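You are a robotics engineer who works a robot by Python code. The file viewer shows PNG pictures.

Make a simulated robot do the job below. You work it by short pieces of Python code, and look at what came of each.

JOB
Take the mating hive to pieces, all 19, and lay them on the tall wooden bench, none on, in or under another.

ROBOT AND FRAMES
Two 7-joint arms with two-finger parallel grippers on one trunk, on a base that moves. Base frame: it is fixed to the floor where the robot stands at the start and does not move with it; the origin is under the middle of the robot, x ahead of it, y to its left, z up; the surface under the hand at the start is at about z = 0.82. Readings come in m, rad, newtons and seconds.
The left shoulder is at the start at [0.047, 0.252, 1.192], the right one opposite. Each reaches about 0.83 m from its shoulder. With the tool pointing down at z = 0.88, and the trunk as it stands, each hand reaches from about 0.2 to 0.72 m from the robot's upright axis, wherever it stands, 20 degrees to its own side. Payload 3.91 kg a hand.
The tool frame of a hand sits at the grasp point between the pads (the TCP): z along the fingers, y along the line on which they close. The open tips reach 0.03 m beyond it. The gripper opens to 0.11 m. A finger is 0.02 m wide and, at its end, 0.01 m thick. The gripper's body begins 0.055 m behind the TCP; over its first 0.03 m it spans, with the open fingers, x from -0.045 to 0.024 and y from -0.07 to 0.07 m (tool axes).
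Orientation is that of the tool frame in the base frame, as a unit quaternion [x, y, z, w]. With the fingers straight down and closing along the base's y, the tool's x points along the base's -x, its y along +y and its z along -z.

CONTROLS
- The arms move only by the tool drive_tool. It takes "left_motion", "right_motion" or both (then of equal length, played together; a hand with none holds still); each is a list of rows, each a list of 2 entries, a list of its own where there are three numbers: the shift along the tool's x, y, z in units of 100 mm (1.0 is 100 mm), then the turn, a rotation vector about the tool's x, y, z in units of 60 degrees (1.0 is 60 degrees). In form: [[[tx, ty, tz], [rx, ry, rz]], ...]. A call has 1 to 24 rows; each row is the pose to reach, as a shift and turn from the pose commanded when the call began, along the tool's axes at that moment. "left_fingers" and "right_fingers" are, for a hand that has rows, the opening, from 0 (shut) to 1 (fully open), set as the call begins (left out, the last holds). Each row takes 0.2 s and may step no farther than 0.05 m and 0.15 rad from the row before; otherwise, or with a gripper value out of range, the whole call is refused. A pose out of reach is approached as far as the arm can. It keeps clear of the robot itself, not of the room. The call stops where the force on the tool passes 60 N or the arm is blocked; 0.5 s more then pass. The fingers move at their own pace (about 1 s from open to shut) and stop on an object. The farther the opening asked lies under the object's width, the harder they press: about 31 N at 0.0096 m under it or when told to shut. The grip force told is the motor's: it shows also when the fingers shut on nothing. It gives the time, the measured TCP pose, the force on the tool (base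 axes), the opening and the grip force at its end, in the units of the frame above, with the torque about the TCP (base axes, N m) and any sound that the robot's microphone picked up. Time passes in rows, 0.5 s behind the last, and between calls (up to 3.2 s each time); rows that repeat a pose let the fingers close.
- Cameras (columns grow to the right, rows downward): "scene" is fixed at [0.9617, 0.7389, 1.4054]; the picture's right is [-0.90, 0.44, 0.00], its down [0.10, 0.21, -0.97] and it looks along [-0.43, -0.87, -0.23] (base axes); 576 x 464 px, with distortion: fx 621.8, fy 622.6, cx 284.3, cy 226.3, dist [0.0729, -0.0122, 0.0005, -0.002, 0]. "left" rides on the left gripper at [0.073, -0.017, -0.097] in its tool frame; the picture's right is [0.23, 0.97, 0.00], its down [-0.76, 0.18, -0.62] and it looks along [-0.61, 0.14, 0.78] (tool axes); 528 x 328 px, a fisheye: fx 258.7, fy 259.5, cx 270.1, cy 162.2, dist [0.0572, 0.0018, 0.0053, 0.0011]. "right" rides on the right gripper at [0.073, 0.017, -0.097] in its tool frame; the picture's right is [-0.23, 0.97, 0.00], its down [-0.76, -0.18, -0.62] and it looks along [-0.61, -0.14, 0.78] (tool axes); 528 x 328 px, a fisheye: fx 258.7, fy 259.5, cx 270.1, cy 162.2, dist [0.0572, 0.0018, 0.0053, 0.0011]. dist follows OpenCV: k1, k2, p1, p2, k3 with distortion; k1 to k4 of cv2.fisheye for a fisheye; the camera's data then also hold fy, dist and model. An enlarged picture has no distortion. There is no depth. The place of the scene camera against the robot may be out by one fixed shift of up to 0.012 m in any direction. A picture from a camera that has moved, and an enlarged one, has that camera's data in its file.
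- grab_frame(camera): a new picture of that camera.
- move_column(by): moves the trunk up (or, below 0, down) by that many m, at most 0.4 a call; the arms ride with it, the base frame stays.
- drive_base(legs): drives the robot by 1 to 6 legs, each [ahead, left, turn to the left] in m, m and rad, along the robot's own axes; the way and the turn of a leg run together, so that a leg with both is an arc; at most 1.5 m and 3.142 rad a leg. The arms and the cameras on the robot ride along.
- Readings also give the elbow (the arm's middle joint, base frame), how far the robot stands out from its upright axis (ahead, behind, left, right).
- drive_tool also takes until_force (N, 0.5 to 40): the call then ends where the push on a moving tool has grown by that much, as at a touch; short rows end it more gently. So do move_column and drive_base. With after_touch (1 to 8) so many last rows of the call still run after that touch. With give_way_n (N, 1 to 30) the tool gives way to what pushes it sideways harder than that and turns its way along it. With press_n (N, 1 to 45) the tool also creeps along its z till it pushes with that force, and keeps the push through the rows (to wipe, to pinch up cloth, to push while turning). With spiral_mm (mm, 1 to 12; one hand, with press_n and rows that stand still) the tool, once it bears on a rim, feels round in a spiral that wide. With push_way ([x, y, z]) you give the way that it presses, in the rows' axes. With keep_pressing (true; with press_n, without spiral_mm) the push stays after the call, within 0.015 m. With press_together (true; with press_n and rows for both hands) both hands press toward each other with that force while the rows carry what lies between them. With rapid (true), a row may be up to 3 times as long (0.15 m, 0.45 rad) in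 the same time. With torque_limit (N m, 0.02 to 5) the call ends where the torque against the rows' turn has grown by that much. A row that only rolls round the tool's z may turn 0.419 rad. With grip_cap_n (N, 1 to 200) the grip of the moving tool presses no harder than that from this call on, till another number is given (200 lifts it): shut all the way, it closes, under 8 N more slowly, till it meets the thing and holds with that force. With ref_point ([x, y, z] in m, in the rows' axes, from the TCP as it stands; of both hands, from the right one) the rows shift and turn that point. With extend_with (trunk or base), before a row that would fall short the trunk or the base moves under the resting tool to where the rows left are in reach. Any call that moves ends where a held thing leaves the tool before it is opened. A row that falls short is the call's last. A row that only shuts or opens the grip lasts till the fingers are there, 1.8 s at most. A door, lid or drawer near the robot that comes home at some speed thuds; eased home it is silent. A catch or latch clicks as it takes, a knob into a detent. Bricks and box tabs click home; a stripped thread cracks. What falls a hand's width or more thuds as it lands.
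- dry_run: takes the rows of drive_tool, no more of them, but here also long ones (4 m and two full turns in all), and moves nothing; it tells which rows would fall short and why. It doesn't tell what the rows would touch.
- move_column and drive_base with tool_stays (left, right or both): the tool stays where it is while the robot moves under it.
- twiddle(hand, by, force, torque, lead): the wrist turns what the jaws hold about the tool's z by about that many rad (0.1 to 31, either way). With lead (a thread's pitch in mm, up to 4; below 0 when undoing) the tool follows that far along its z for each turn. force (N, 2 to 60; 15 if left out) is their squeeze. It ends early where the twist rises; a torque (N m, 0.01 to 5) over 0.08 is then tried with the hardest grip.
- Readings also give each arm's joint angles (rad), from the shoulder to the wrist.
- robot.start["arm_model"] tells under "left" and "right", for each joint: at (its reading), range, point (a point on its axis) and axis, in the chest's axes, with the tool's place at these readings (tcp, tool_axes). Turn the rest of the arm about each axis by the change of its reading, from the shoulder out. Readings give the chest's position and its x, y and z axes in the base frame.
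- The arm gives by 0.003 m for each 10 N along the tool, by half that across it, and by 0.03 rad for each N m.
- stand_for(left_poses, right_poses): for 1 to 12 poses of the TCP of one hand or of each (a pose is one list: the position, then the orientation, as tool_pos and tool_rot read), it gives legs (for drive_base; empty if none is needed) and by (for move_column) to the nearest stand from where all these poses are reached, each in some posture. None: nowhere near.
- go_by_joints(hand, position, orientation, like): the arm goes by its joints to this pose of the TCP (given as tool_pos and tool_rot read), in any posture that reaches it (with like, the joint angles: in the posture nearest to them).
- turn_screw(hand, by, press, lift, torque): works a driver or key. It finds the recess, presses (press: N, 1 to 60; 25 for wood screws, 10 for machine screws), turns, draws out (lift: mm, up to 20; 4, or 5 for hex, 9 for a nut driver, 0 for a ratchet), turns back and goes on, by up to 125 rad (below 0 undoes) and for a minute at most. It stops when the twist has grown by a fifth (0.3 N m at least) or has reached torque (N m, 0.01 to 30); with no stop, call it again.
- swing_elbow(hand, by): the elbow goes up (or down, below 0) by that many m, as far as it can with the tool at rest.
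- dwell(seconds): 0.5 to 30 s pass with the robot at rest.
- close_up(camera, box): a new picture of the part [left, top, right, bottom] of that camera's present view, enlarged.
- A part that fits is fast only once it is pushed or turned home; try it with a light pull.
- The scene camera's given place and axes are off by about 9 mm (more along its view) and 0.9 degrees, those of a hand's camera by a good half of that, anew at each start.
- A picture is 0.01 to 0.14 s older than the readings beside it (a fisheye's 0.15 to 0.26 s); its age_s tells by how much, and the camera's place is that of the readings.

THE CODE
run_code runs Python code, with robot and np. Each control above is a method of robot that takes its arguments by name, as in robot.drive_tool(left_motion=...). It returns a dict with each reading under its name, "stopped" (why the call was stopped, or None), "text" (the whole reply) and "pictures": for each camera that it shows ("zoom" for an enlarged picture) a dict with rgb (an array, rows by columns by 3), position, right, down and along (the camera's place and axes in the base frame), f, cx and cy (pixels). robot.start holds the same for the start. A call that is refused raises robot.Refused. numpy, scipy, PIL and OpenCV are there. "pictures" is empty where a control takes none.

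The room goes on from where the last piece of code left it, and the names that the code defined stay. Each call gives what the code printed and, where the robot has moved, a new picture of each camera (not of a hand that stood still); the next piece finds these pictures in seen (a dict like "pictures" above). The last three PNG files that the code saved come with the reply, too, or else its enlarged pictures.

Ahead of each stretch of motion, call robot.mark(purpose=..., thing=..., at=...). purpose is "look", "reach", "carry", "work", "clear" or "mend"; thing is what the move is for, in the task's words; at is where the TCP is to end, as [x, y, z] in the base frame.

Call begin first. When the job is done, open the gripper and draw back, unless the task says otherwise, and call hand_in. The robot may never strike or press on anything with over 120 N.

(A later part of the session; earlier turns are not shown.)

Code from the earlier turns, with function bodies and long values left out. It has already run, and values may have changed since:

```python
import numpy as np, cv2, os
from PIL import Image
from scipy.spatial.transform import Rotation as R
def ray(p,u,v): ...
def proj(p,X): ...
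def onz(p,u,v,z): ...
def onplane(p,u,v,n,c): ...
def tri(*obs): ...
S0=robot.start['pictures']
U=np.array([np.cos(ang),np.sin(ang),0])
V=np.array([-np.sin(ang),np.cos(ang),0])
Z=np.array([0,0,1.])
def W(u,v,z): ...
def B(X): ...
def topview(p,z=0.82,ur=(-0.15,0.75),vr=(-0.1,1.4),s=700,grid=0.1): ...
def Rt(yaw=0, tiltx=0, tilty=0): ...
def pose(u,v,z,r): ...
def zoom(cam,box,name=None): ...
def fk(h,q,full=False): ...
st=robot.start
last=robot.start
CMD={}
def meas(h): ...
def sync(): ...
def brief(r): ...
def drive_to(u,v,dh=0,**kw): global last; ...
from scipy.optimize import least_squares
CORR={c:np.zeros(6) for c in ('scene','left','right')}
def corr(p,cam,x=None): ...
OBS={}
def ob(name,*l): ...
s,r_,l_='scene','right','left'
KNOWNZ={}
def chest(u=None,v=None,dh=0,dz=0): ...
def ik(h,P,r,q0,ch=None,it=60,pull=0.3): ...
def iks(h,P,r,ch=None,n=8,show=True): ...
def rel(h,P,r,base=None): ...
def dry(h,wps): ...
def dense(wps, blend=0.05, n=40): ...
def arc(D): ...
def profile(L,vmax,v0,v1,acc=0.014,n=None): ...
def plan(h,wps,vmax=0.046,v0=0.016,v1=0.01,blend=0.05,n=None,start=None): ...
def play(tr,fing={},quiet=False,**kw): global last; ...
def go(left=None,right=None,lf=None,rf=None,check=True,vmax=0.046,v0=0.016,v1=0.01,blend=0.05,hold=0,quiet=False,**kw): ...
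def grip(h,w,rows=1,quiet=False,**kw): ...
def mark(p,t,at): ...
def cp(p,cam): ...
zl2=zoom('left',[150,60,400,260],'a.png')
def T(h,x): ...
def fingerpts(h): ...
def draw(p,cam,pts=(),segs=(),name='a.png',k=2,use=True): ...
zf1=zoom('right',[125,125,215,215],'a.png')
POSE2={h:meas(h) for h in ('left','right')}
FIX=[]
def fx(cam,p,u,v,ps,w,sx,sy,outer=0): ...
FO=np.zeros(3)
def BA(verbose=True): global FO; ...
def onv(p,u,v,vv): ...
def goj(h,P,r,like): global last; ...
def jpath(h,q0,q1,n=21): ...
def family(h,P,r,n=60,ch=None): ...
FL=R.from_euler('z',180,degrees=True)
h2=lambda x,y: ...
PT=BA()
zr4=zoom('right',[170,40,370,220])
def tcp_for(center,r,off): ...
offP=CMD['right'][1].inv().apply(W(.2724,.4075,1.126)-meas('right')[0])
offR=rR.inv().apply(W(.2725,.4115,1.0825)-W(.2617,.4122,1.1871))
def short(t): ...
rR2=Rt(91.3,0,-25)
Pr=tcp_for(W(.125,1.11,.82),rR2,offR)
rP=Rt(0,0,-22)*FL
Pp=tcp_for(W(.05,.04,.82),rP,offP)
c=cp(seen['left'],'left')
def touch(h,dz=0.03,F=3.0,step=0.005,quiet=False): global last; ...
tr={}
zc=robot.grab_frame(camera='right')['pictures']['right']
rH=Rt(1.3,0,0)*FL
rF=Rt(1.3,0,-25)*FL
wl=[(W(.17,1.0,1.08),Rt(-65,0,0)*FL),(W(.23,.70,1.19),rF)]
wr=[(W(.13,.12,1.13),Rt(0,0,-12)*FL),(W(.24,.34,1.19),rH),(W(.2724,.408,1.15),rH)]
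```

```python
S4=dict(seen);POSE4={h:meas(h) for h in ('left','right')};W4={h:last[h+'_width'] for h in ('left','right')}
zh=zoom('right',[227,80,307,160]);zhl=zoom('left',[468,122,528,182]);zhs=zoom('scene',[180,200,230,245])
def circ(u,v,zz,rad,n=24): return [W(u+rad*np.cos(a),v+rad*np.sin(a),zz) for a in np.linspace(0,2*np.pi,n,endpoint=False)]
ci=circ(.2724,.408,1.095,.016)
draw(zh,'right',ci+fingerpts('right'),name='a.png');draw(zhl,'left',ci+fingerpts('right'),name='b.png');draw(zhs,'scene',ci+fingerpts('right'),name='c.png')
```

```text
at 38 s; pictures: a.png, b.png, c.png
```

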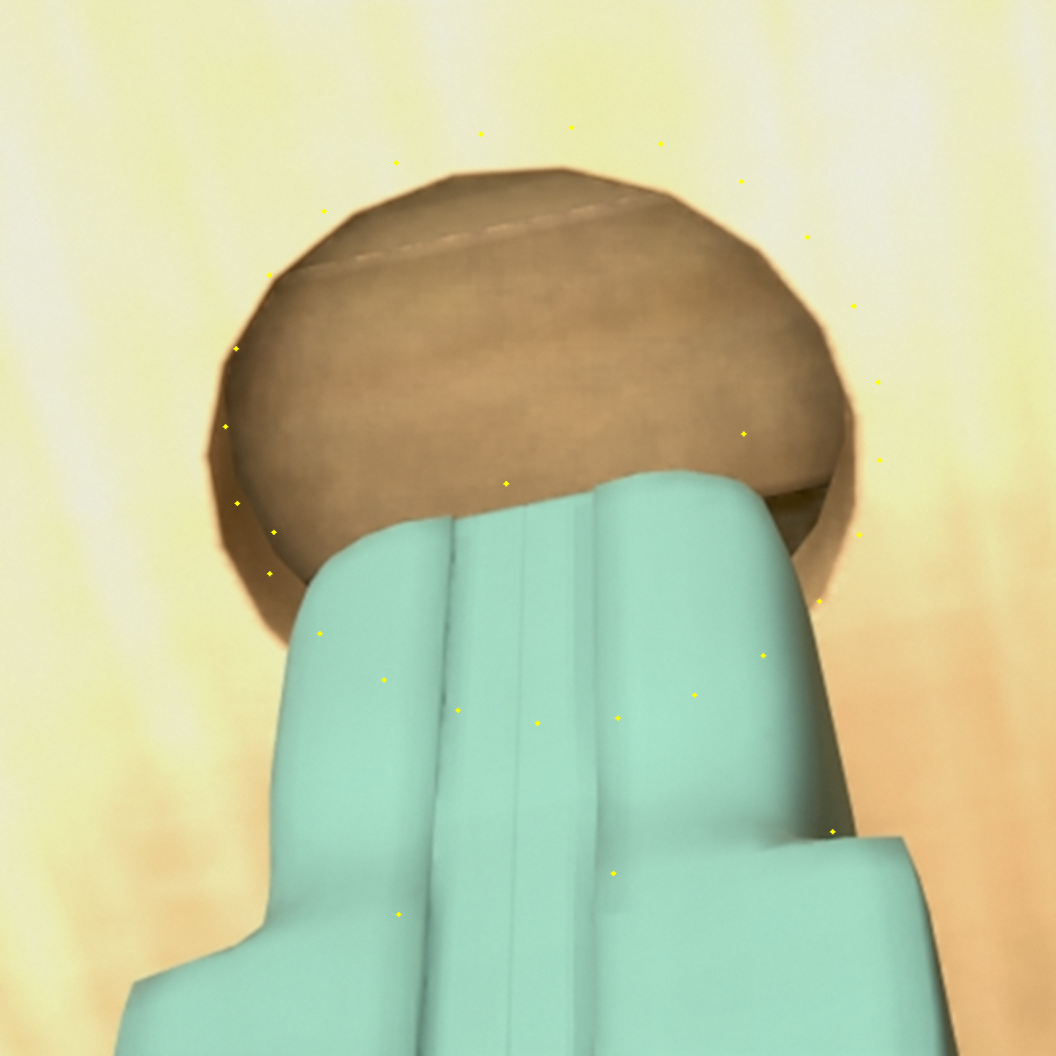

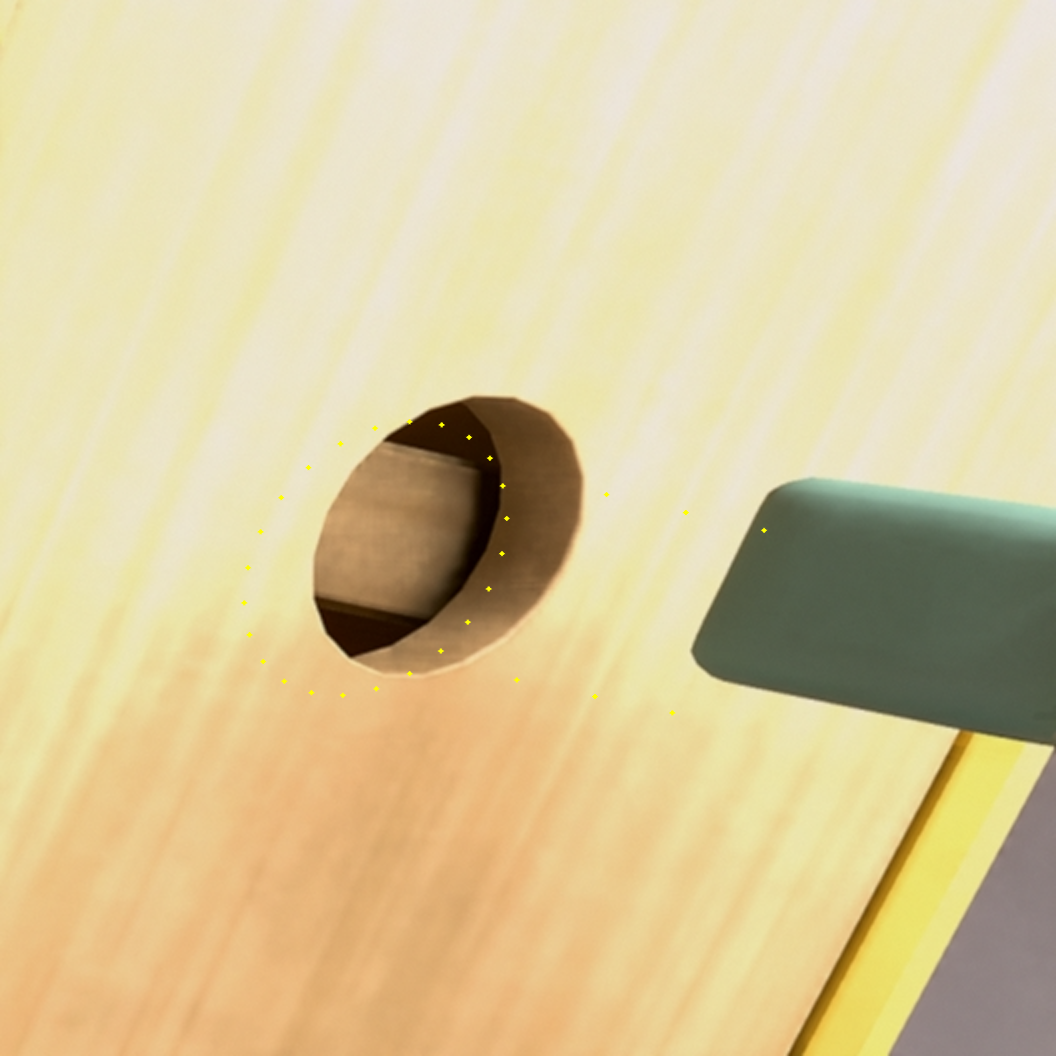

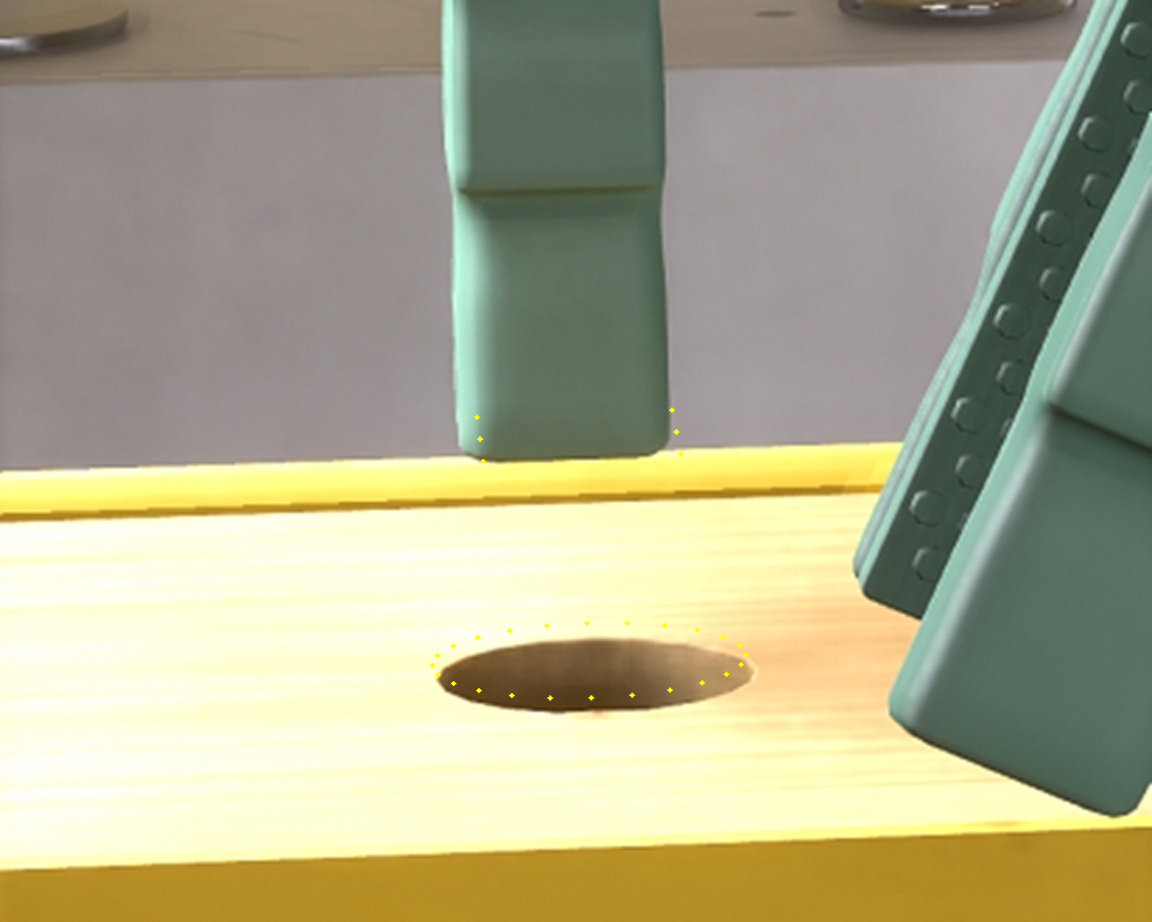

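```python
zl4=zoom('left',[330,25,528,245]);draw(zl4,'left',[PT[k] for k in ('yBL','yFL','blueTBL','blueTFL','blueBBL','blueBFL','floorFL')],name='a.png')
zl5=zoom('left',[200,70,340,210]);draw(zl5,'left',fingerpts('left'),name='b.png')
zr5=zoom('right',[180,60,420,260]);draw(zr5,'right',[PT[k] for k in ('yFL','yFR')],name='c.png')
```

```text
at 38 s; pictures: a.png, b.png, c.png
```

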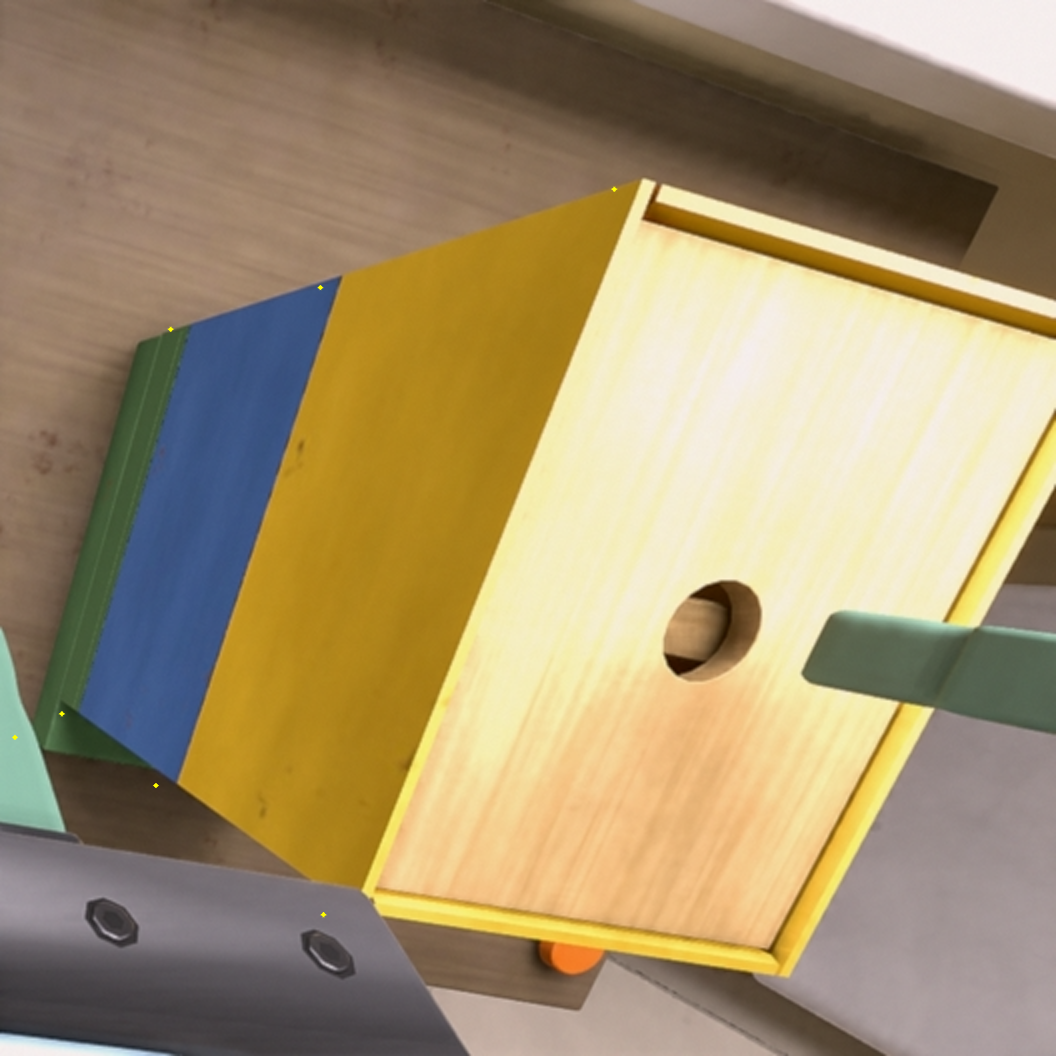

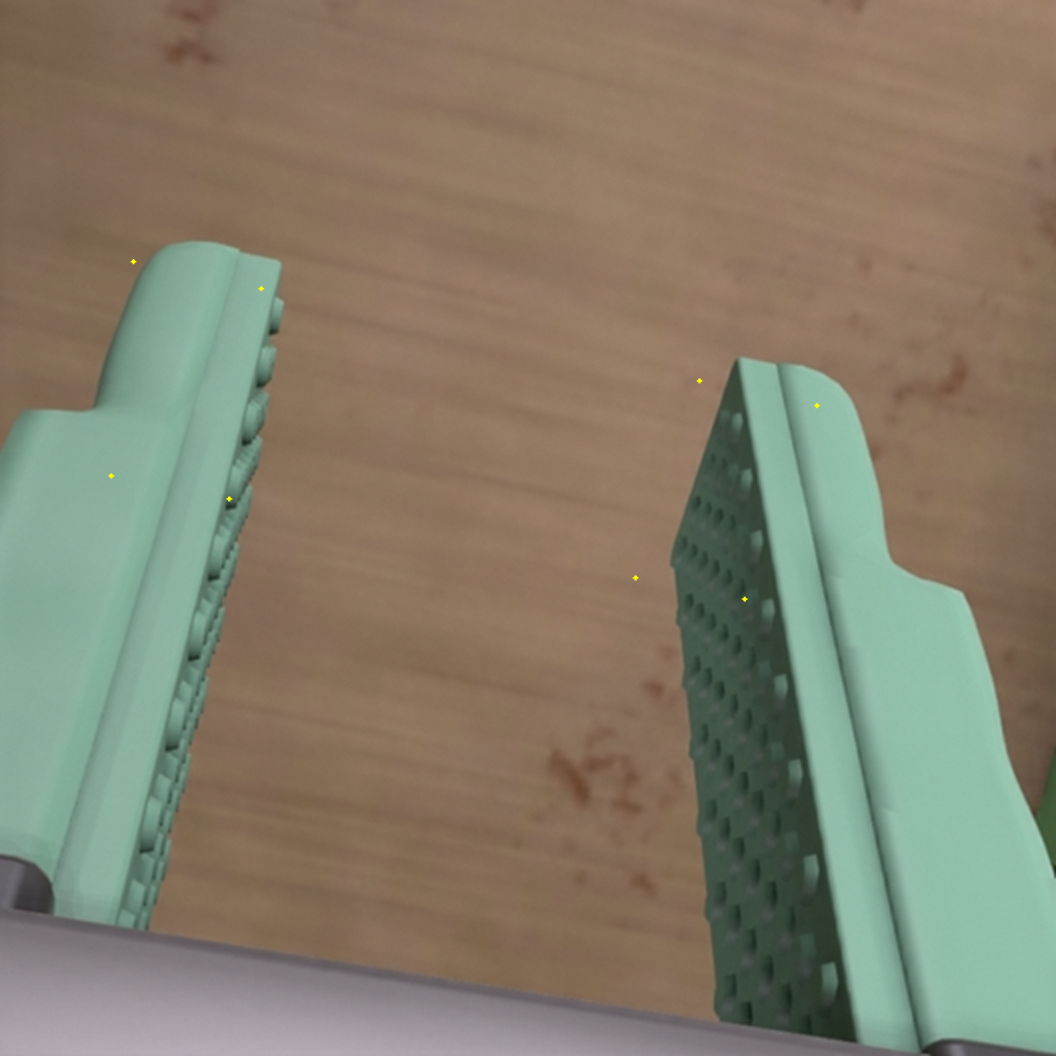

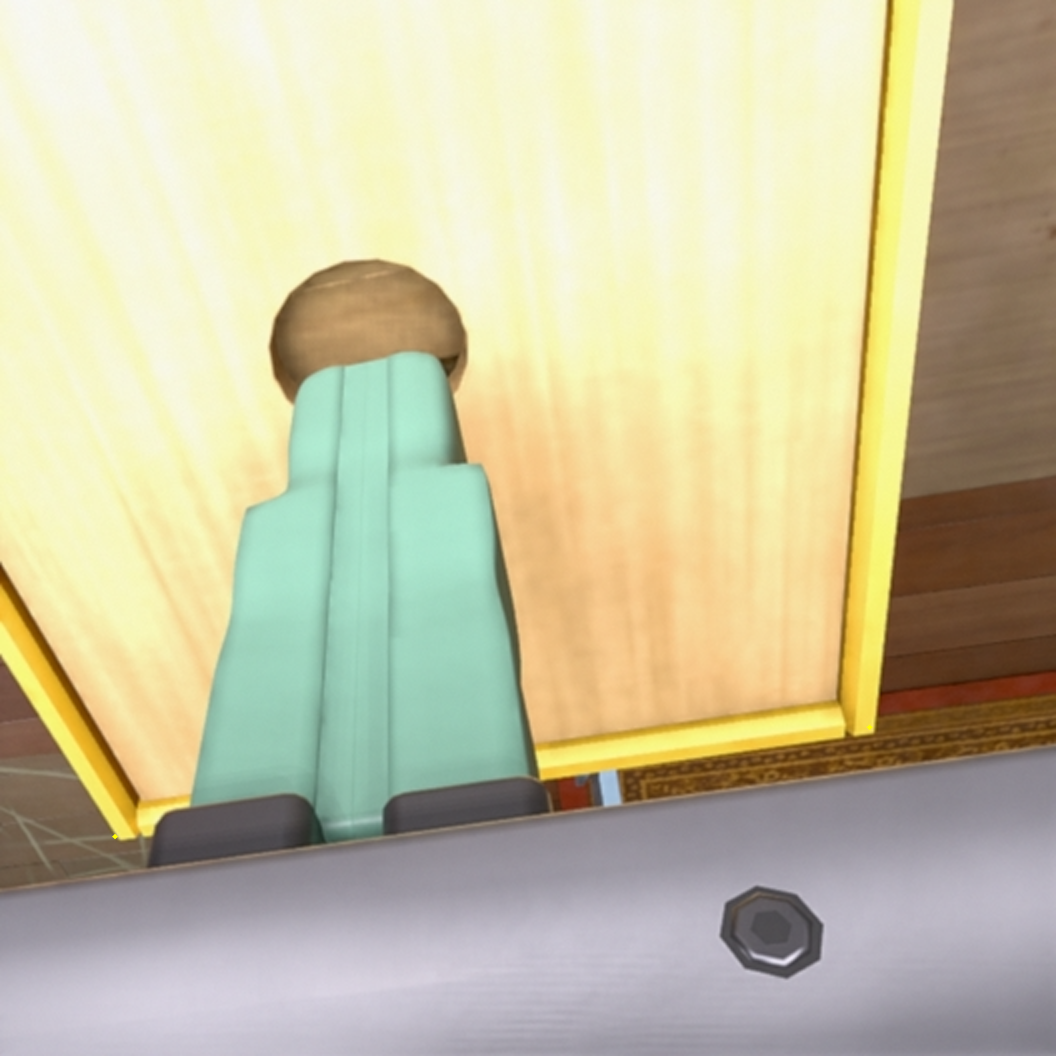

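```python
def camintool(p,ps): P,r=ps;return r.inv().apply(p['position']-P),r.inv().apply(p['along']),r.inv().apply(p['right'])
print('start',camintool(S0['left'],(np.array(st['left_tool_pos']),R.from_quat(st['left_tool_rot']))))
print('zl2',camintool(zl2,POSE2['left']));print('zl5',camintool(zl5,POSE4['left']));print('S4',camintool(S4['left'],POSE4['left']))
print('start r',camintool(S0['right'],(np.array(st['right_tool_pos']),R.from_quat(st['right_tool_rot']))))
print('zf1',camintool(zf1,POSE2['right']));print('zh',camintool(zh,POSE4['right']))
g=robot.grab_frame(camera='left');print(g.keys());print(g['text'])
print(B(CMD['left'][0]),B(CMD['right'][0]))
```

```text
start (array([ 0.0737, -0.018 , -0.0989]), array([-0.6078,  0.1403,  0.7815]), array([0.2267, 0.974 , 0.0014]))
zl2 (array([ 0.0715, -0.0187, -0.0988]), array([-0.606 ,  0.1438,  0.7824]), array([ 0.2277,  0.9737, -0.0026]))
zl5 (array([ 0.0735, -0.0165, -0.0971]), array([-0.607 ,  0.1419,  0.7818]), array([ 0.2276,  0.9737, -0.    ]))
S4 (array([ 0.0735, -0.0165, -0.0971]), array([-0.607 ,  0.1419,  0.7818]), array([ 0.2276,  0.9737, -0.    ]))
start r (array([ 0.0738,  0.0199, -0.0987]), array([-0.6062, -0.1403,  0.7828]), array([-0.2268,  0.974 , -0.0009]))
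zf1 (array([ 0.0727,  0.017 , -0.0969]), array([-0.6053, -0.1418,  0.7833]), array([-0.2275,  0.9738,  0.0006]))
zh (array([ 0.0721,  0.0179, -0.0976]), array([-0.6056, -0.143 ,  0.7828]), array([-0.2282,  0.9736,  0.0013]))
dict_keys(['stopped', 'text', 'taken', 'pictures'])
taken
[0.23 0.7  1.19] [0.2724 0.408  1.15  ]
at 38 s; pictures: none, as the robot has not moved
```

```python
def mount(h):
    sg=-1 if h=='left' else 1
    al=np.array([-0.6065,-sg*0.1418,0.7823]);al/=np.linalg.norm(al);rt=np.array([-sg*0.2275,0.9738,0]);rt-=al*(rt@al);rt/=np.linalg.norm(rt)
    return np.array([0.0729,sg*0.0172,-0.0975]),np.stack([rt,np.cross(al,rt),al],1)
def toolpose(p,h):
    t,M=mount(h);A=np.stack([p['right'],p['down'],p['along']],1);r=R.from_matrix(A@M.T)
    return p['position']-r.apply(t),r
FIX[:]=[(c,p,u,v,(toolpose(p,c) if c!='scene' else toolpose(zl2,'left')),w,sx,sy,o) for c,p,u,v,ps,w,sx,sy,o in FIX]
tl,trr=toolpose(zl5,'left'),toolpose(zh,'right')
fx('left',zl5,*h2(281,261),tl,W4['left'],1,-1);fx('left',zl5,*h2(738,357),tl,W4['left'],1,1);fx('left',zl5,*h2(669,560),tl,W4['left'],-1,1)
fx('right',zh,*h2(524,505),trr,0,1,0)
fx('right',zr4,*h2(224,551),toolpose(zr4,'right'),.0664,1,-1);fx('right',zr4,*h2(283,682),toolpose(zr4,'right'),.0664,-1,-1);fx('right',zr4,*h2(822,427),toolpose(zr4,'right'),.0664,1,1)
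fx('scene',zhs,*h2(462,461),trr,0,1,-1,1);fx('scene',zhs,*h2(665,455),trr,0,-1,-1,1)
fx('scene',zhs,*h2(893,722),tl,W4['left'],1,-1,1);fx('scene',zhs,*h2(1125,822),tl,W4['left'],-1,-1,1)
fx('left',zhl,*h2(778,476),trr,0,1,-1,1);fx('left',zhl,*h2(688,672),trr,0,-1,-1,1)
def circfit(p,pts,zz):
    X=np.array([onz(p,*h2(*q),zz) for q in pts]);A=np.c_[2*X[:,:2],np.ones(len(X))];c=np.linalg.lstsq(A,(X[:,:2]**2).sum(1),rcond=None)[0]
    return np.array([c[0],c[1],zz]),np.sqrt(c[2]+c[0]**2+c[1]**2)
HV=[(207,457),(222,362),(274,280),(354,213),(454,175),(562,168),(668,192),(758,249),(822,327),(857,420),(856,508),(220,547),(265,622)]
Hc,Hr=circfit(cp(zh,'right'),HV,1.094);print(B(Hc),Hr)
ob('hole',(r_,zh,*proj(cp(zh,'right'),Hc)[0]),(l_,zhl,*h2(448,536)),(s,zhs,*h2(596,675)))
ob('knob',(r_,zr4,*h2(564,573)))
ob('yBL',(l_,zl4,*h2(642,178)));ob('yFR',(l_,zl4,*h2(790,977)),(r_,zr5,*h2(873,734)));ob('yFL',(r_,zr5,*h2(117,840)))
ob('blueTBL',(l_,zl4,*h2(342,276)));ob('blueTFL',(l_,zl4,*h2(178,781)));ob('blueBBL',(l_,zl4,*h2(189,324)));ob('blueBFL',(l_,zl4,*h2(82,712)));ob('benchBR',(l_,zl4,*h2(998,186)));ob('benchFR',(l_,zl4,*h2(583,1009)))
KNOWNZ.update(benchFR=.8195,benchFL=.8195,benchBR=.8195,floorFL=.8195)
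PT=BA()
Hc,Hr=circfit(cp(zh,'right'),HV,PT['hole'][2]);print(B(Hc),Hr,B(trr[0]))
```

```text
[0.2702 0.4095 1.094 ] 0.01614178856631305
scene [ 0.0052 -0.0068 -0.0093 -0.0009  0.0023  0.0061]
left [ 0.0056  0.0045 -0.0035  0.002  -0.0145  0.0037]
right [ 0.0002 -0.0012  0.0036  0.0073 -0.0059 -0.002 ]
FO [-0.0003 -0.     -0.0041] [0.1, 0.5, 0.2, 1.0, 0.3, 1.3, 1.1, 2.7, 2.5, 3.1, 0.6, 0.2, 1.0, 0.4, 1.7, 2.0, 1.5, 1.6, 0.6, 0.5, 0.8, 8.4, 9.6]
roofFL [0.1478 0.5088 1.1195] [3.1 2.2 2.6 1.6 2.  0.6]
roofFR [0.1518 0.3051 1.1198] [0.2 0.2]
roofBL [0.3907 0.5114 1.1212] [0.7 2.5 0.1 2.7]
roofBR [0.3965 0.3089 1.1217] [0.9 0.7 1.5 1.3]
blueTFL [0.1626 0.4906 0.9911] [1.3 4.4 0.8 0.4 1.3 1.7 1.4]
blueTFR [0.1654 0.322  0.9897] [1.6 1.7 1.7 2.4 0.8 2.1]
blueBFL [0.1625 0.4897 0.881 ] [0.8 3.9 1.7 0.2 1.1 3.  2. ]
blueBFR [0.1664 0.3235 0.8772] [2.2 3.6 0.9 4.7 0.5 1.8]
floorFL [0.1284 0.4885 0.8219] [1.1 4.4 1.4 1.5 2.5 0.6]
ridgeFL [0.155  0.4159 1.1755] [2.5 2.3 2.6 0.9 2.4 2.1]
ridgeFR [0.1564 0.3993 1.1758] [1.5 3.  1.3 2. ]
ridgeBL [0.3849 0.4188 1.1764] [0.5 2.5 1.7]
blueTBL [0.375  0.4953 0.9928] [0.8 1.7 0.5]
blueBBL [0.376  0.4958 0.8828] [0.6 0.8 0.1]
benchFR [-0.0065 -0.0121  0.8193] [0.6 0.9 1.9 0.9 3.3]
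benchFL [0.0054 1.2564 0.8195] [2.  0.3 1.1 0.6]
benchBR [ 0.5933 -0.0229  0.8187] [1.9 2.1 1.  1.3 3.1]
yFL [0.1609 0.4933 1.101 ] [0.6 0.9 0.5]
yFR [0.1641 0.3243 1.1011] [1.1 0.2 3.8 0.7]
yBL [0.3753 0.4975 1.1018] [2.3 1.6 2.4]
knob [0.2711 0.408  1.1081] [2.4 1.5 0.8]
hole [0.2699 0.4097 1.0969] [0.7 4.7 0.9]
[0.2698 0.4097 1.0969] 0.01598731244103576 [0.272  0.4069 1.1486]
at 38 s; pictures: none, as the robot has not moved
```

```python
from scipy.sparse import lil_matrix
def skey(c,p): return (c,)+tuple(np.round(p['position'],3))
STN={}
def BA(verbose=True):
    global FO
    names=list(OBS);cams=['scene','left','right']
    keys=sorted({skey(c,p) for n in names for c,p,u,v in OBS[n] if c!='scene'}|{f[4] for f in FIX2})
    ki={k:i for i,k in enumerate(keys)};n0=21+6*len(keys)
    X0=np.array([tri(*[(corr(p,c),u,v) for c,p,u,v in OBS[n]])[0] for n in names])
    def res(x,det=False):
        cr={c:x[6*i:6*i+6] for i,c in enumerate(cams)};fo=x[18:21];sx_=x[21:n0].reshape(-1,6);X=x[n0:].reshape(-1,3);o=[];d={};cache={}
        def stn(p,c): return p if c=='scene' else corr(p,c,sx_[ki[skey(c,p)]])
        def cc(p,c):
            if id(p) not in cache:cache[id(p)]=corr(stn(p,c),c,cr[c])
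            return cache[id(p)]
        for n,P in zip(names,X):
            e=[(proj(cc(p,c),P)[0]-[u,v])/max(1.0,p['f']/1200) for c,p,u,v in OBS[n]]
            d[n]=np.round(np.linalg.norm(e,axis=1),1);o+=list(np.ravel(e))
            if n in KNOWNZ:o.append((P[2]-KNOWNZ[n])/0.001)
        d['fix']=[];tp={}
        for c,p,u,v,k,ph,w,sx,sy,outer in FIX2:
            if k not in tp:tp[k]=toolpose(stn(ph,k[0]),k[0])
            P,r=tp[k]
            Xw=P+r.apply([sx*(.01+fo[0]),sy*(w/2+fo[1]*(w>0.001)+.01*outer),.03+fo[2]])
            e=(proj(cc(p,c),Xw)[0]-[u,v])/max(1.2,p['f']/(1500 if c=='scene' else 600));o+=list(e);d['fix'].append(round(float(np.linalg.norm(e)),1))
        o=np.array(o);o=np.sign(o)*np.sqrt(2*(np.sqrt(1+o**2)-1))
        pr=list(cr['scene']/[.007,.007,.009,.009,.009,.009])+list(fo/0.0008)+list((sx_/[.0013,.0013,.0013,.0025,.0025,.0025]).ravel())
        for c in cams[1:]:pr+=list(cr[c]/[.003,.003,.004,.005,.005,.005])
        return d if det else np.r_[o,pr]
    x=np.r_[np.concatenate([CORR[c] for c in cams]),FO,np.concatenate([STN.get(k,np.zeros(6)) for k in keys]),X0.ravel()]
    sol=least_squares(res,x,x_scale=0.001,max_nfev=12)
    for i,c in enumerate(cams):CORR[c]=sol.x[6*i:6*i+6];print(c,CORR[c])
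    FO=sol.x[18:21];d=res(sol.x,True);PT=dict(zip(names,sol.x[n0:].reshape(-1,3)));print('FO',FO,d['fix'])
    for k in keys:STN[k]=sol.x[21+6*ki[k]:27+6*ki[k]]
    if verbose:
        for n in names:print(n,B(PT[n]),d[n])
        for k in keys:print(k[0],np.round(B(k[1:]),2),STN[k])
    return PT
FIX2=[]
for c,p,u,v,ps,w,sx,sy,o in FIX:
    cands=[('left',zl2),('left',zl5),('right',zf1),('right',zr4),('right',zh)]
    hh,ph=min(cands,key=lambda a:np.linalg.norm(toolpose(a[1],a[0])[0]-ps[0]))
    FIX2.append((c,p,u,v,skey(hh,ph),ph,w,sx,sy,o))
FO=np.zeros(3)
import time;t0=time.time();PT=BA();print(time.time()-t0)
Hc,Hr=circfit(cp(zh,'right'),HV,PT['hole'][2]);print(B(Hc),Hr,B(trr[0]))
```

```text
scene [ 0.0032  0.0014 -0.0074  0.0034  0.003   0.0025]
left [ 0.0049  0.0022 -0.0029 -0.0001 -0.01    0.0042]
right [ 0.0002 -0.0039  0.0064  0.0047 -0.0049 -0.0039]
FO [-0.0002  0.0002 -0.0003] [1.1, 0.4, 0.7, 1.9, 0.3, 0.8, 0.3, 0.8, 0.7, 1.1, 0.6, 0.3, 1.2, 0.2, 1.1, 1.4, 0.8, 2.2, 2.1, 0.6, 0.4, 5.0, 7.1]
roofFL [0.1466 0.5083 1.1172] [1.7 0.4 0.3 0.4 0.6 1.6]
roofFR [0.1504 0.3059 1.118 ] [0.5 0.4]
roofBL [0.3911 0.5126 1.1182] [0.3 0.5 0.5 1.3]
roofBR [0.3951 0.31   1.1198] [1.  1.2 0.4 0.3]
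blueTFL [0.1622 0.4912 0.9881] [0.5 1.  2.5 0.4 0.2 0.9 1.1]
blueTFR [0.1655 0.3223 0.9877] [0.7 0.6 0.9 0.9 0.5 0.3]
blueBFL [0.1622 0.4901 0.8784] [0.7 1.2 1.6 0.4 0.7 2.5 1.2]
blueBFR [0.166  0.3235 0.8772] [1.3 3.3 0.4 1.8 0.9 0.5]
floorFL [0.128  0.4885 0.8204] [0.5 1.4 2.1 1.  0.8 0.7]
ridgeFL [0.1544 0.4153 1.1729] [0.8 1.1 0.3 0.8 0.6 0.7]
ridgeFR [0.1553 0.3991 1.1736] [0.4 0.2 0.5 1.2]
ridgeBL [0.3859 0.419  1.173 ] [0.5 0.3 0.5]
blueTBL [0.3756 0.4955 0.9896] [0.4 0.9 0.7]
blueBBL [0.3761 0.4967 0.8802] [0.1 0.2 0.2]
benchFR [-0.0058 -0.0104  0.8195] [0.4 0.4 1.5 0.4 1.4]
benchFL [0.0032 1.2565 0.8195] [1.2 0.1 1.  0.1]
benchBR [ 0.5898 -0.0176  0.8189] [2.5 1.6 0.1 1.5 0.5]
yFL [0.1614 0.4917 1.0981] [0.6 0.3 0.4]
yFR [0.1648 0.3224 1.0979] [0.7 0.4 1.2 1.2]
yBL [0.3762 0.4968 1.0979] [0.4 1.3 0.6]
knob [0.2711 0.4085 1.1046] [0.3 0.6 0.2]
hole [0.2706 0.4081 1.0929] [0.6 2.1 1.3]
left [-0.11  0.73  1.46] [-0.0004  0.0006 -0.0005  0.0002 -0.0015 -0.0021]
left [0.01 0.45 1.46] [-0.     -0.0001 -0.      0.0002 -0.     -0.0002]
left [0.02 0.56 1.46] [ 0.0001 -0.0003 -0.0012  0.0006  0.0002  0.0002]
left [0.14 0.39 1.28] [ 0.     -0.0012  0.0013  0.0013  0.0001  0.    ]
left [0.25 0.71 1.31] [-0.0021 -0.0004  0.0003 -0.0014 -0.0034  0.0038]
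right [-0.07  0.18  1.45] [ 0.0004  0.0001  0.0001 -0.0003  0.0014 -0.0003]
right [-0.07  0.18  1.45] [ 0.0001  0.0006 -0.0004  0.0006  0.0009  0.001 ]
right [-0.09  0.45  1.45] [-0.0009 -0.0009  0.0013 -0.0001 -0.0024 -0.0013]
right [-0.02  0.28  1.45] [ 0.0007 -0.0007 -0.0001 -0.0003  0.0004 -0.0017]
right [0.19 0.24 1.38] [ 0.0006 -0.0001  0.0001 -0.0001  0.0005 -0.0007]
right [0.3  0.39 1.26] [-0.0003  0.0014  0.0002 -0.0008 -0.0002 -0.    ]
right [0.35 0.39 1.25] [ 0.0016 -0.0003 -0.0025  0.0018 -0.0004 -0.0004]
26.61231780052185
[0.2696 0.4097 1.0929] 0.016028033453459555 [0.272  0.4069 1.1486]
at 38 s; pictures: none, as the robot has not moved
```

```python
CMD['right']=toolpose(zh,'right')
P0=np.array([Hc[0],Hc[1],1.135]);rows=[(P0,rH)]+[(P0-Z*d,rH) for d in np.arange(0.004,0.0265,0.004)]
mark('reach','inner cover of the mating hive',rows[-1][0])
play({'right':rows},until_force=3)
zh2=zoom('right',[215,75,325,185],'a.png');zhl2=zoom('left',[458,112,528,192],'b.png');zhs2=zoom('scene',[180,200,230,245],'c.png')
print(B(toolpose(zh2,'right')[0]))
```

```text
right rows 7 err 0.0032 0.006
t 40.8 stopped=stopped in row 7 (right hand): the force on the tool changed by as much as was asked; the commanded pose now lies on the row's line, as far along as the tool got
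 left uvz [0.2286 0.6961 1.1901] w 0.0358 gf 0.0 F [-0.2, 0.7, -0.5] T [0.02, 0.0, 0.03] q [ 2.52  0.79 -1.78  1.91 -1.5   1.45  1.12]
 right uvz [0.2707 0.4098 1.114 ] w 0.0000 gf 15.6 F [0.6, -0.2, 1.2] T [0.03, 0.03, -0.02] q [ 2.16  0.29 -1.57  1.3  -1.38  1.7   1.  ] 
 chest [-0.2505  0.4871  1.1967] ["right joints allow a turn about the tool's z of: [2.269, -4.014]", 'stops so far: 1', "stopped in row 7 (right hand): the force on the tool changed by as much as was asked; the commanded pose now lies on the row's line, as far along as the tool got"]
[0.2706 0.412  1.1124]
at 41 s; pictures: scene, right, a.png, b.png, c.png
```

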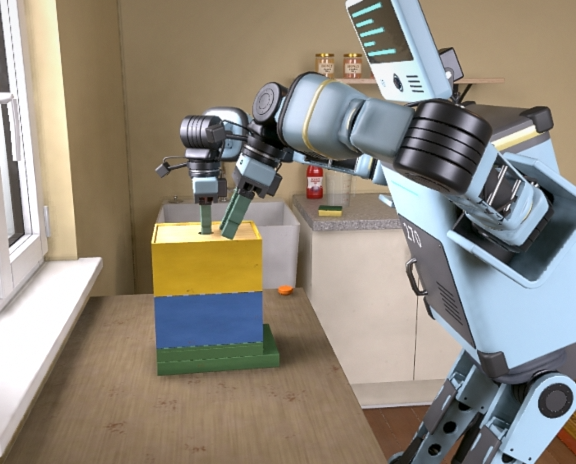

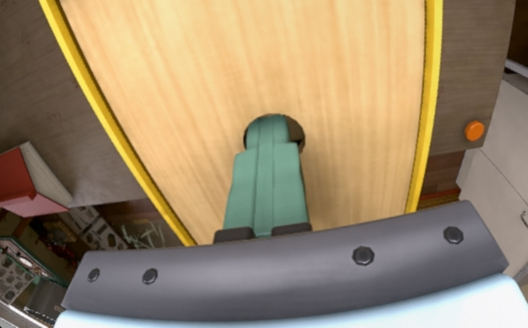

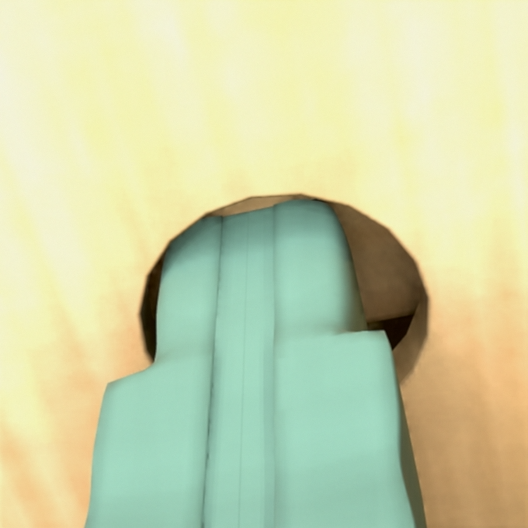

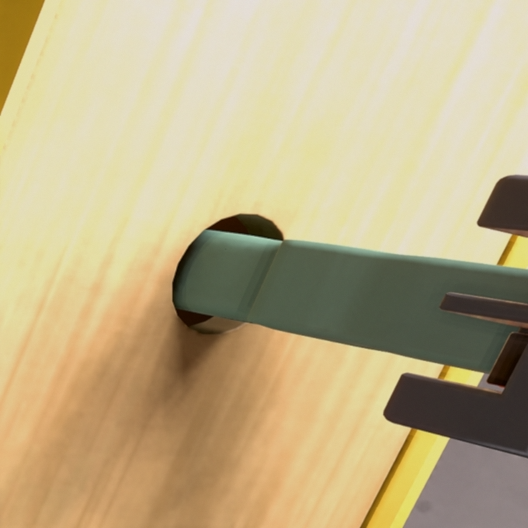

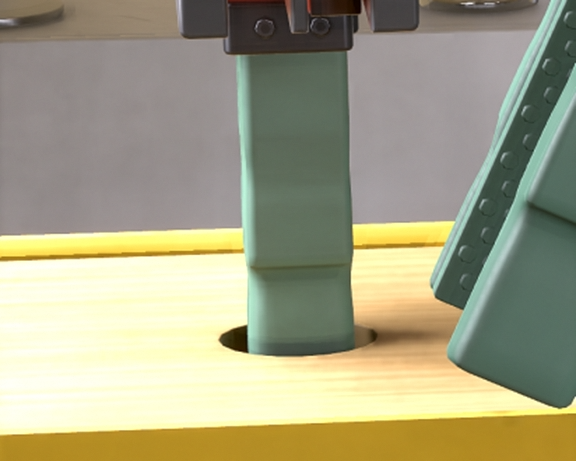

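```python
CMD['right']=meas('right')
grip('right',0.016,rows=2)
P,r=CMD['right']
mark('carry','inner cover of the mating hive',W(.37,.2,.852))
go(right=[(P+0.035*Z,r)],vmax=0.012,v0=0.004,v1=0.008,hold=1)
zs7=zoom('scene',[140,170,280,270],'a.png')
```

```text
right rows 2 err 0.0004 0.000
t 41.5 stopped=None
 left uvz [0.2286 0.696  1.1902] w 0.0358 gf 0.0 F [0.6, -0.3, -0.3] T [-0.03, -0.01, -0.02] q [ 2.53  0.79 -1.78  1.91 -1.5   1.45  1.12]
 right uvz [0.2707 0.4094 1.1142] w 0.0123 gf 0.0 F [-1.0, -0.9, 0.8] T [-0.03, -0.05, 0.01] q [ 2.16  0.29 -1.57  1.3  -1.38  1.7   1.  ] 
 chest [-0.2506  0.487   1.1967] ["right joints allow a turn about the tool's z of: [2.269, -4.014]", 'stops so far: 1']
right rows 5 err 0.0009 0.000
t 42.8 stopped=None
 left uvz [0.2287 0.6961 1.1901] w 0.0358 gf 0.1 F [-0.3, -0.1, 0.5] T [0.01, -0.02, -0.03] q [ 2.53  0.79 -1.78  1.91 -1.5   1.45  1.12]
 right uvz [0.2704 0.4099 1.1481] w 0.0123 gf 0.1 F [-0.2, -0.3, -1.7] T [-0.03, -0.01, 0.01] q [ 2.21  0.28 -1.54  1.26 -1.35  1.75  0.98] 
 chest [-0.2504  0.487   1.1967] ["right joints allow a turn about the tool's z of: [2.094, -4.014]", 'stops so far: 1']
at 43 s; pictures: scene, right, a.png
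```

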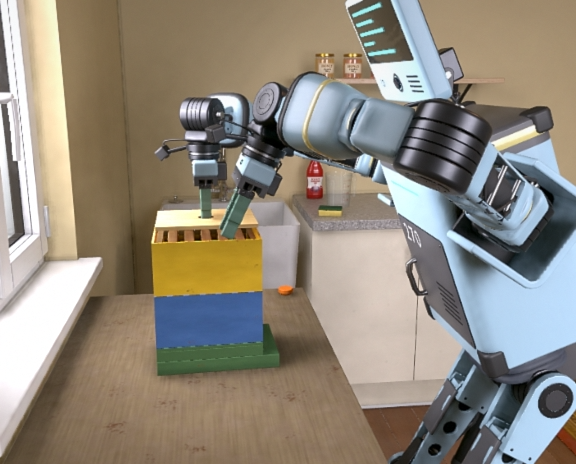

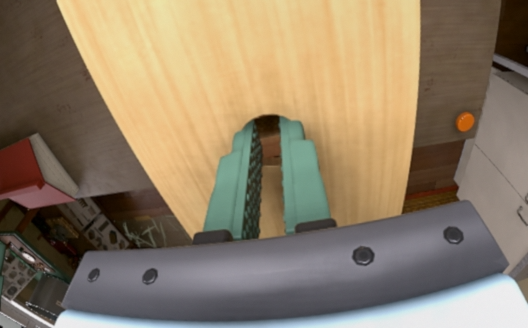

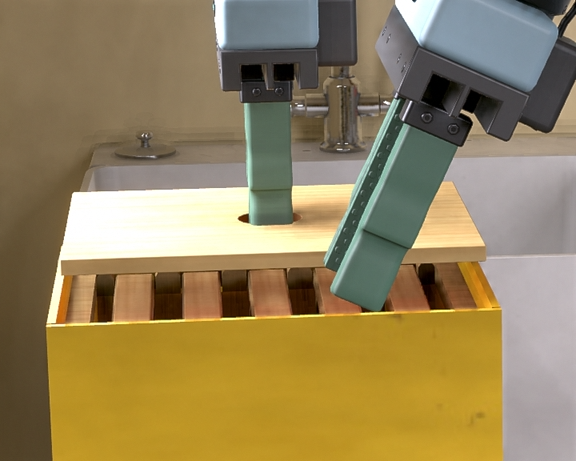

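```python
go(right=[(W(.275,.36,1.16),rH),(W(.31,.195,1.14),rH)],rf=0.021,vmax=0.04,v0=0.008)
zl6=zoom('left',[400,30,528,250],None)
zs8=zoom('scene',[145,205,270,260],'a.png')
Image.fromarray(topview(cp(robot.grab_frame(camera='left')['pictures']['left'],'left'),z=1.084,ur=(0.14,0.40),vr=(0.30,0.52),s=3500,grid=0.02)).save('b.png')
Image.fromarray(cv2.resize(zl6['rgb'],None,fx=2,fy=2,interpolation=cv2.INTER_CUBIC)).save('c.png')
```

```text
right rows 9 err 0.0009 0.003
t 45.2 stopped=None
 left uvz [0.2286 0.6963 1.1902] w 0.0358 gf 0.1 F [-0.1, -0.4, 0.5] T [-0.04, -0.01, -0.02] q [ 2.53  0.79 -1.78  1.91 -1.5   1.45  1.12]
 right uvz [0.3098 0.1956 1.1407] w 0.0136 gf 0.2 F [-0.1, -0.4, -2.1] T [-0.01, 0.02, 0.02] q [ 2.18  0.64 -1.55  1.21 -1.45  1.79  0.55] 
 chest [-0.2505  0.4872  1.1967] ["right joints allow a turn about the tool's z of: [2.443, -3.491]", 'stops so far: 1']
at 46 s; pictures: scene, right, a.png, b.png, c.png
```

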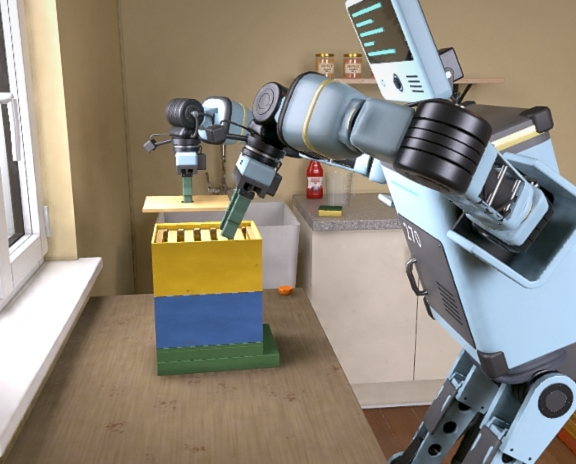

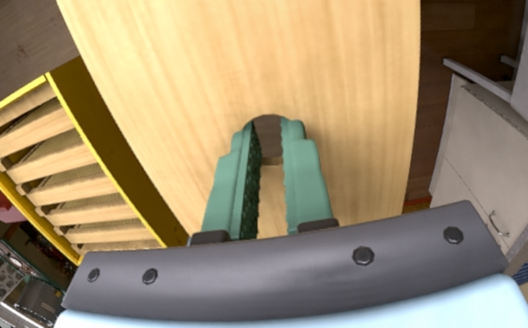

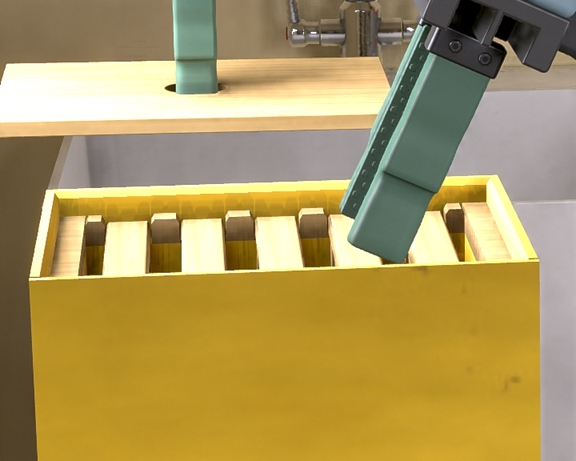

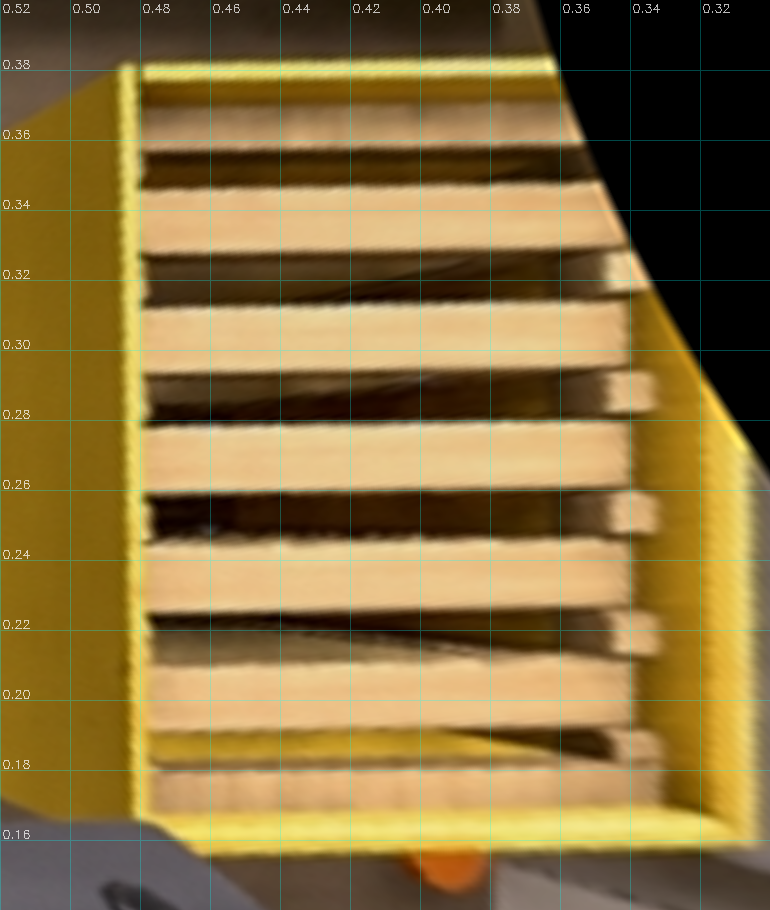

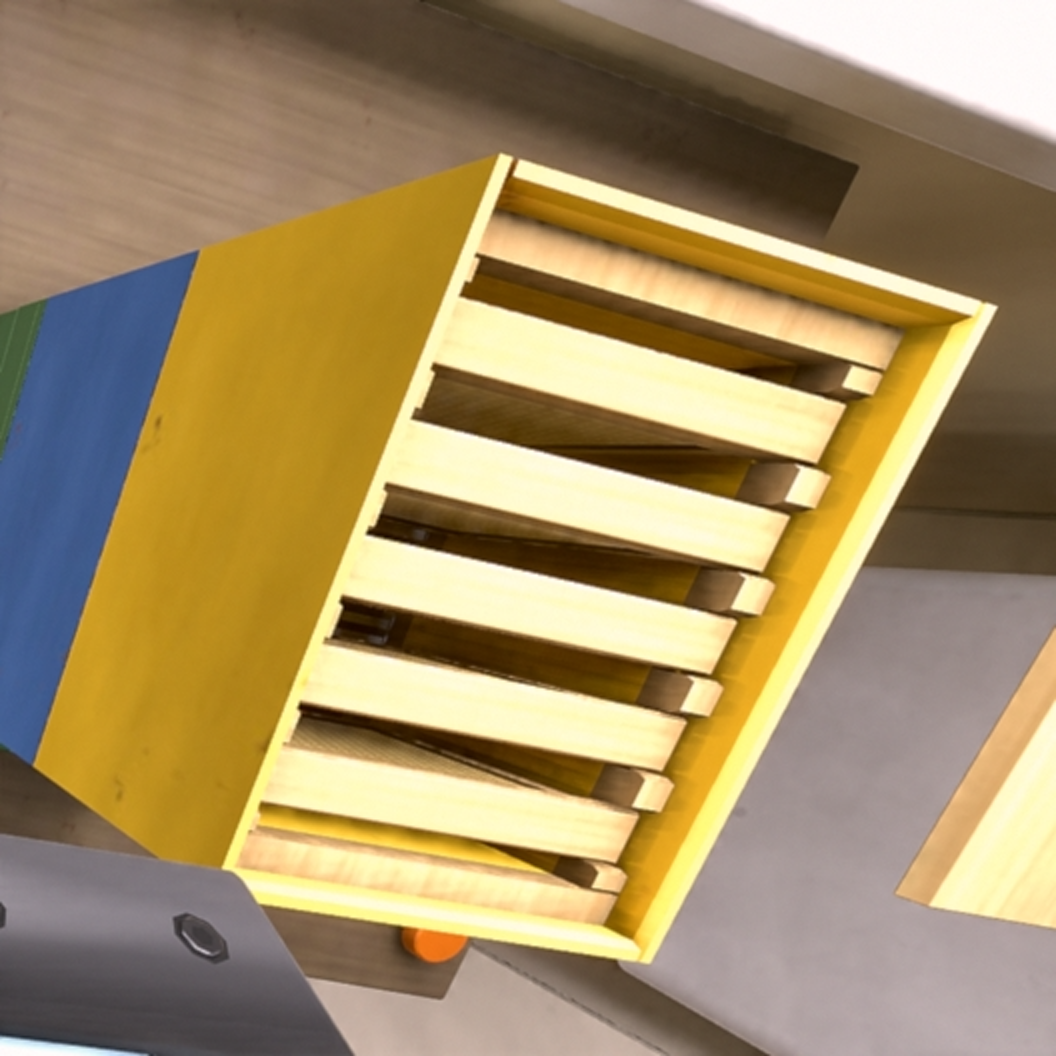

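```python
rC=Rt(90,0,0)*FL
mark('carry','inner cover of the mating hive',W(.322,.16,.85))
ok=go(right=[(W(.322,.16,0.93),rC),(W(.322,.16,.862),rC)],vmax=0.042,v0=0.01,v1=0.008)
if ok: touch('right',0.02,3)
```

```text
right rows 17 err 0.0023 0.003
t 51.1 stopped=None
 left uvz [0.2286 0.6959 1.1901] w 0.0358 gf 0.0 F [-0.1, 0.6, -0.1] T [0.03, 0.0, 0.03] q [ 2.52  0.79 -1.78  1.91 -1.5   1.45  1.12]
 right uvz [0.3233 0.1583 0.8611] w 0.0136 gf 0.1 F [-0.9, -0.4, -1.3] T [0.0, -0.03, 0.0] q [ 1.74  0.65 -1.67  1.1  -1.61  1.3  -1.12] 
 chest [-0.2507  0.487   1.1971] ["right joints allow a turn about the tool's z of: [4.014, -1.745]", 'stops so far: 1']
t 52.7 stopped=stopped in row 4 (right hand): the force on the tool changed by as much as was asked; the commanded pose now lies on the row's line, as far along as the tool got
 left uvz [0.2284 0.6963 1.1901] w 0.0358 gf 0.1 F [-0.5, -0.2, 0.1] T [0.0, 0.03, -0.02] q [ 2.52  0.79 -1.78  1.91 -1.5   1.45  1.12]
 right uvz [0.3236 0.1614 0.8505] w 0.0136 gf 0.1 F [-0.4, 0.3, 0.5] T [-0.04, 0.0, 0.01] q [ 1.72  0.64 -1.68  1.08 -1.61  1.28 -1.12] 
 chest [-0.2504  0.4868  1.1978] ["right joints allow a turn about the tool's z of: [4.014, -1.745]", 'stops so far: 1', "stopped in row 4 (right hand): the force on the tool changed by as much as was asked; the commanded pose now lies on the row's line, as far along as the tool got"]
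at 53 s; pictures: scene, right
```

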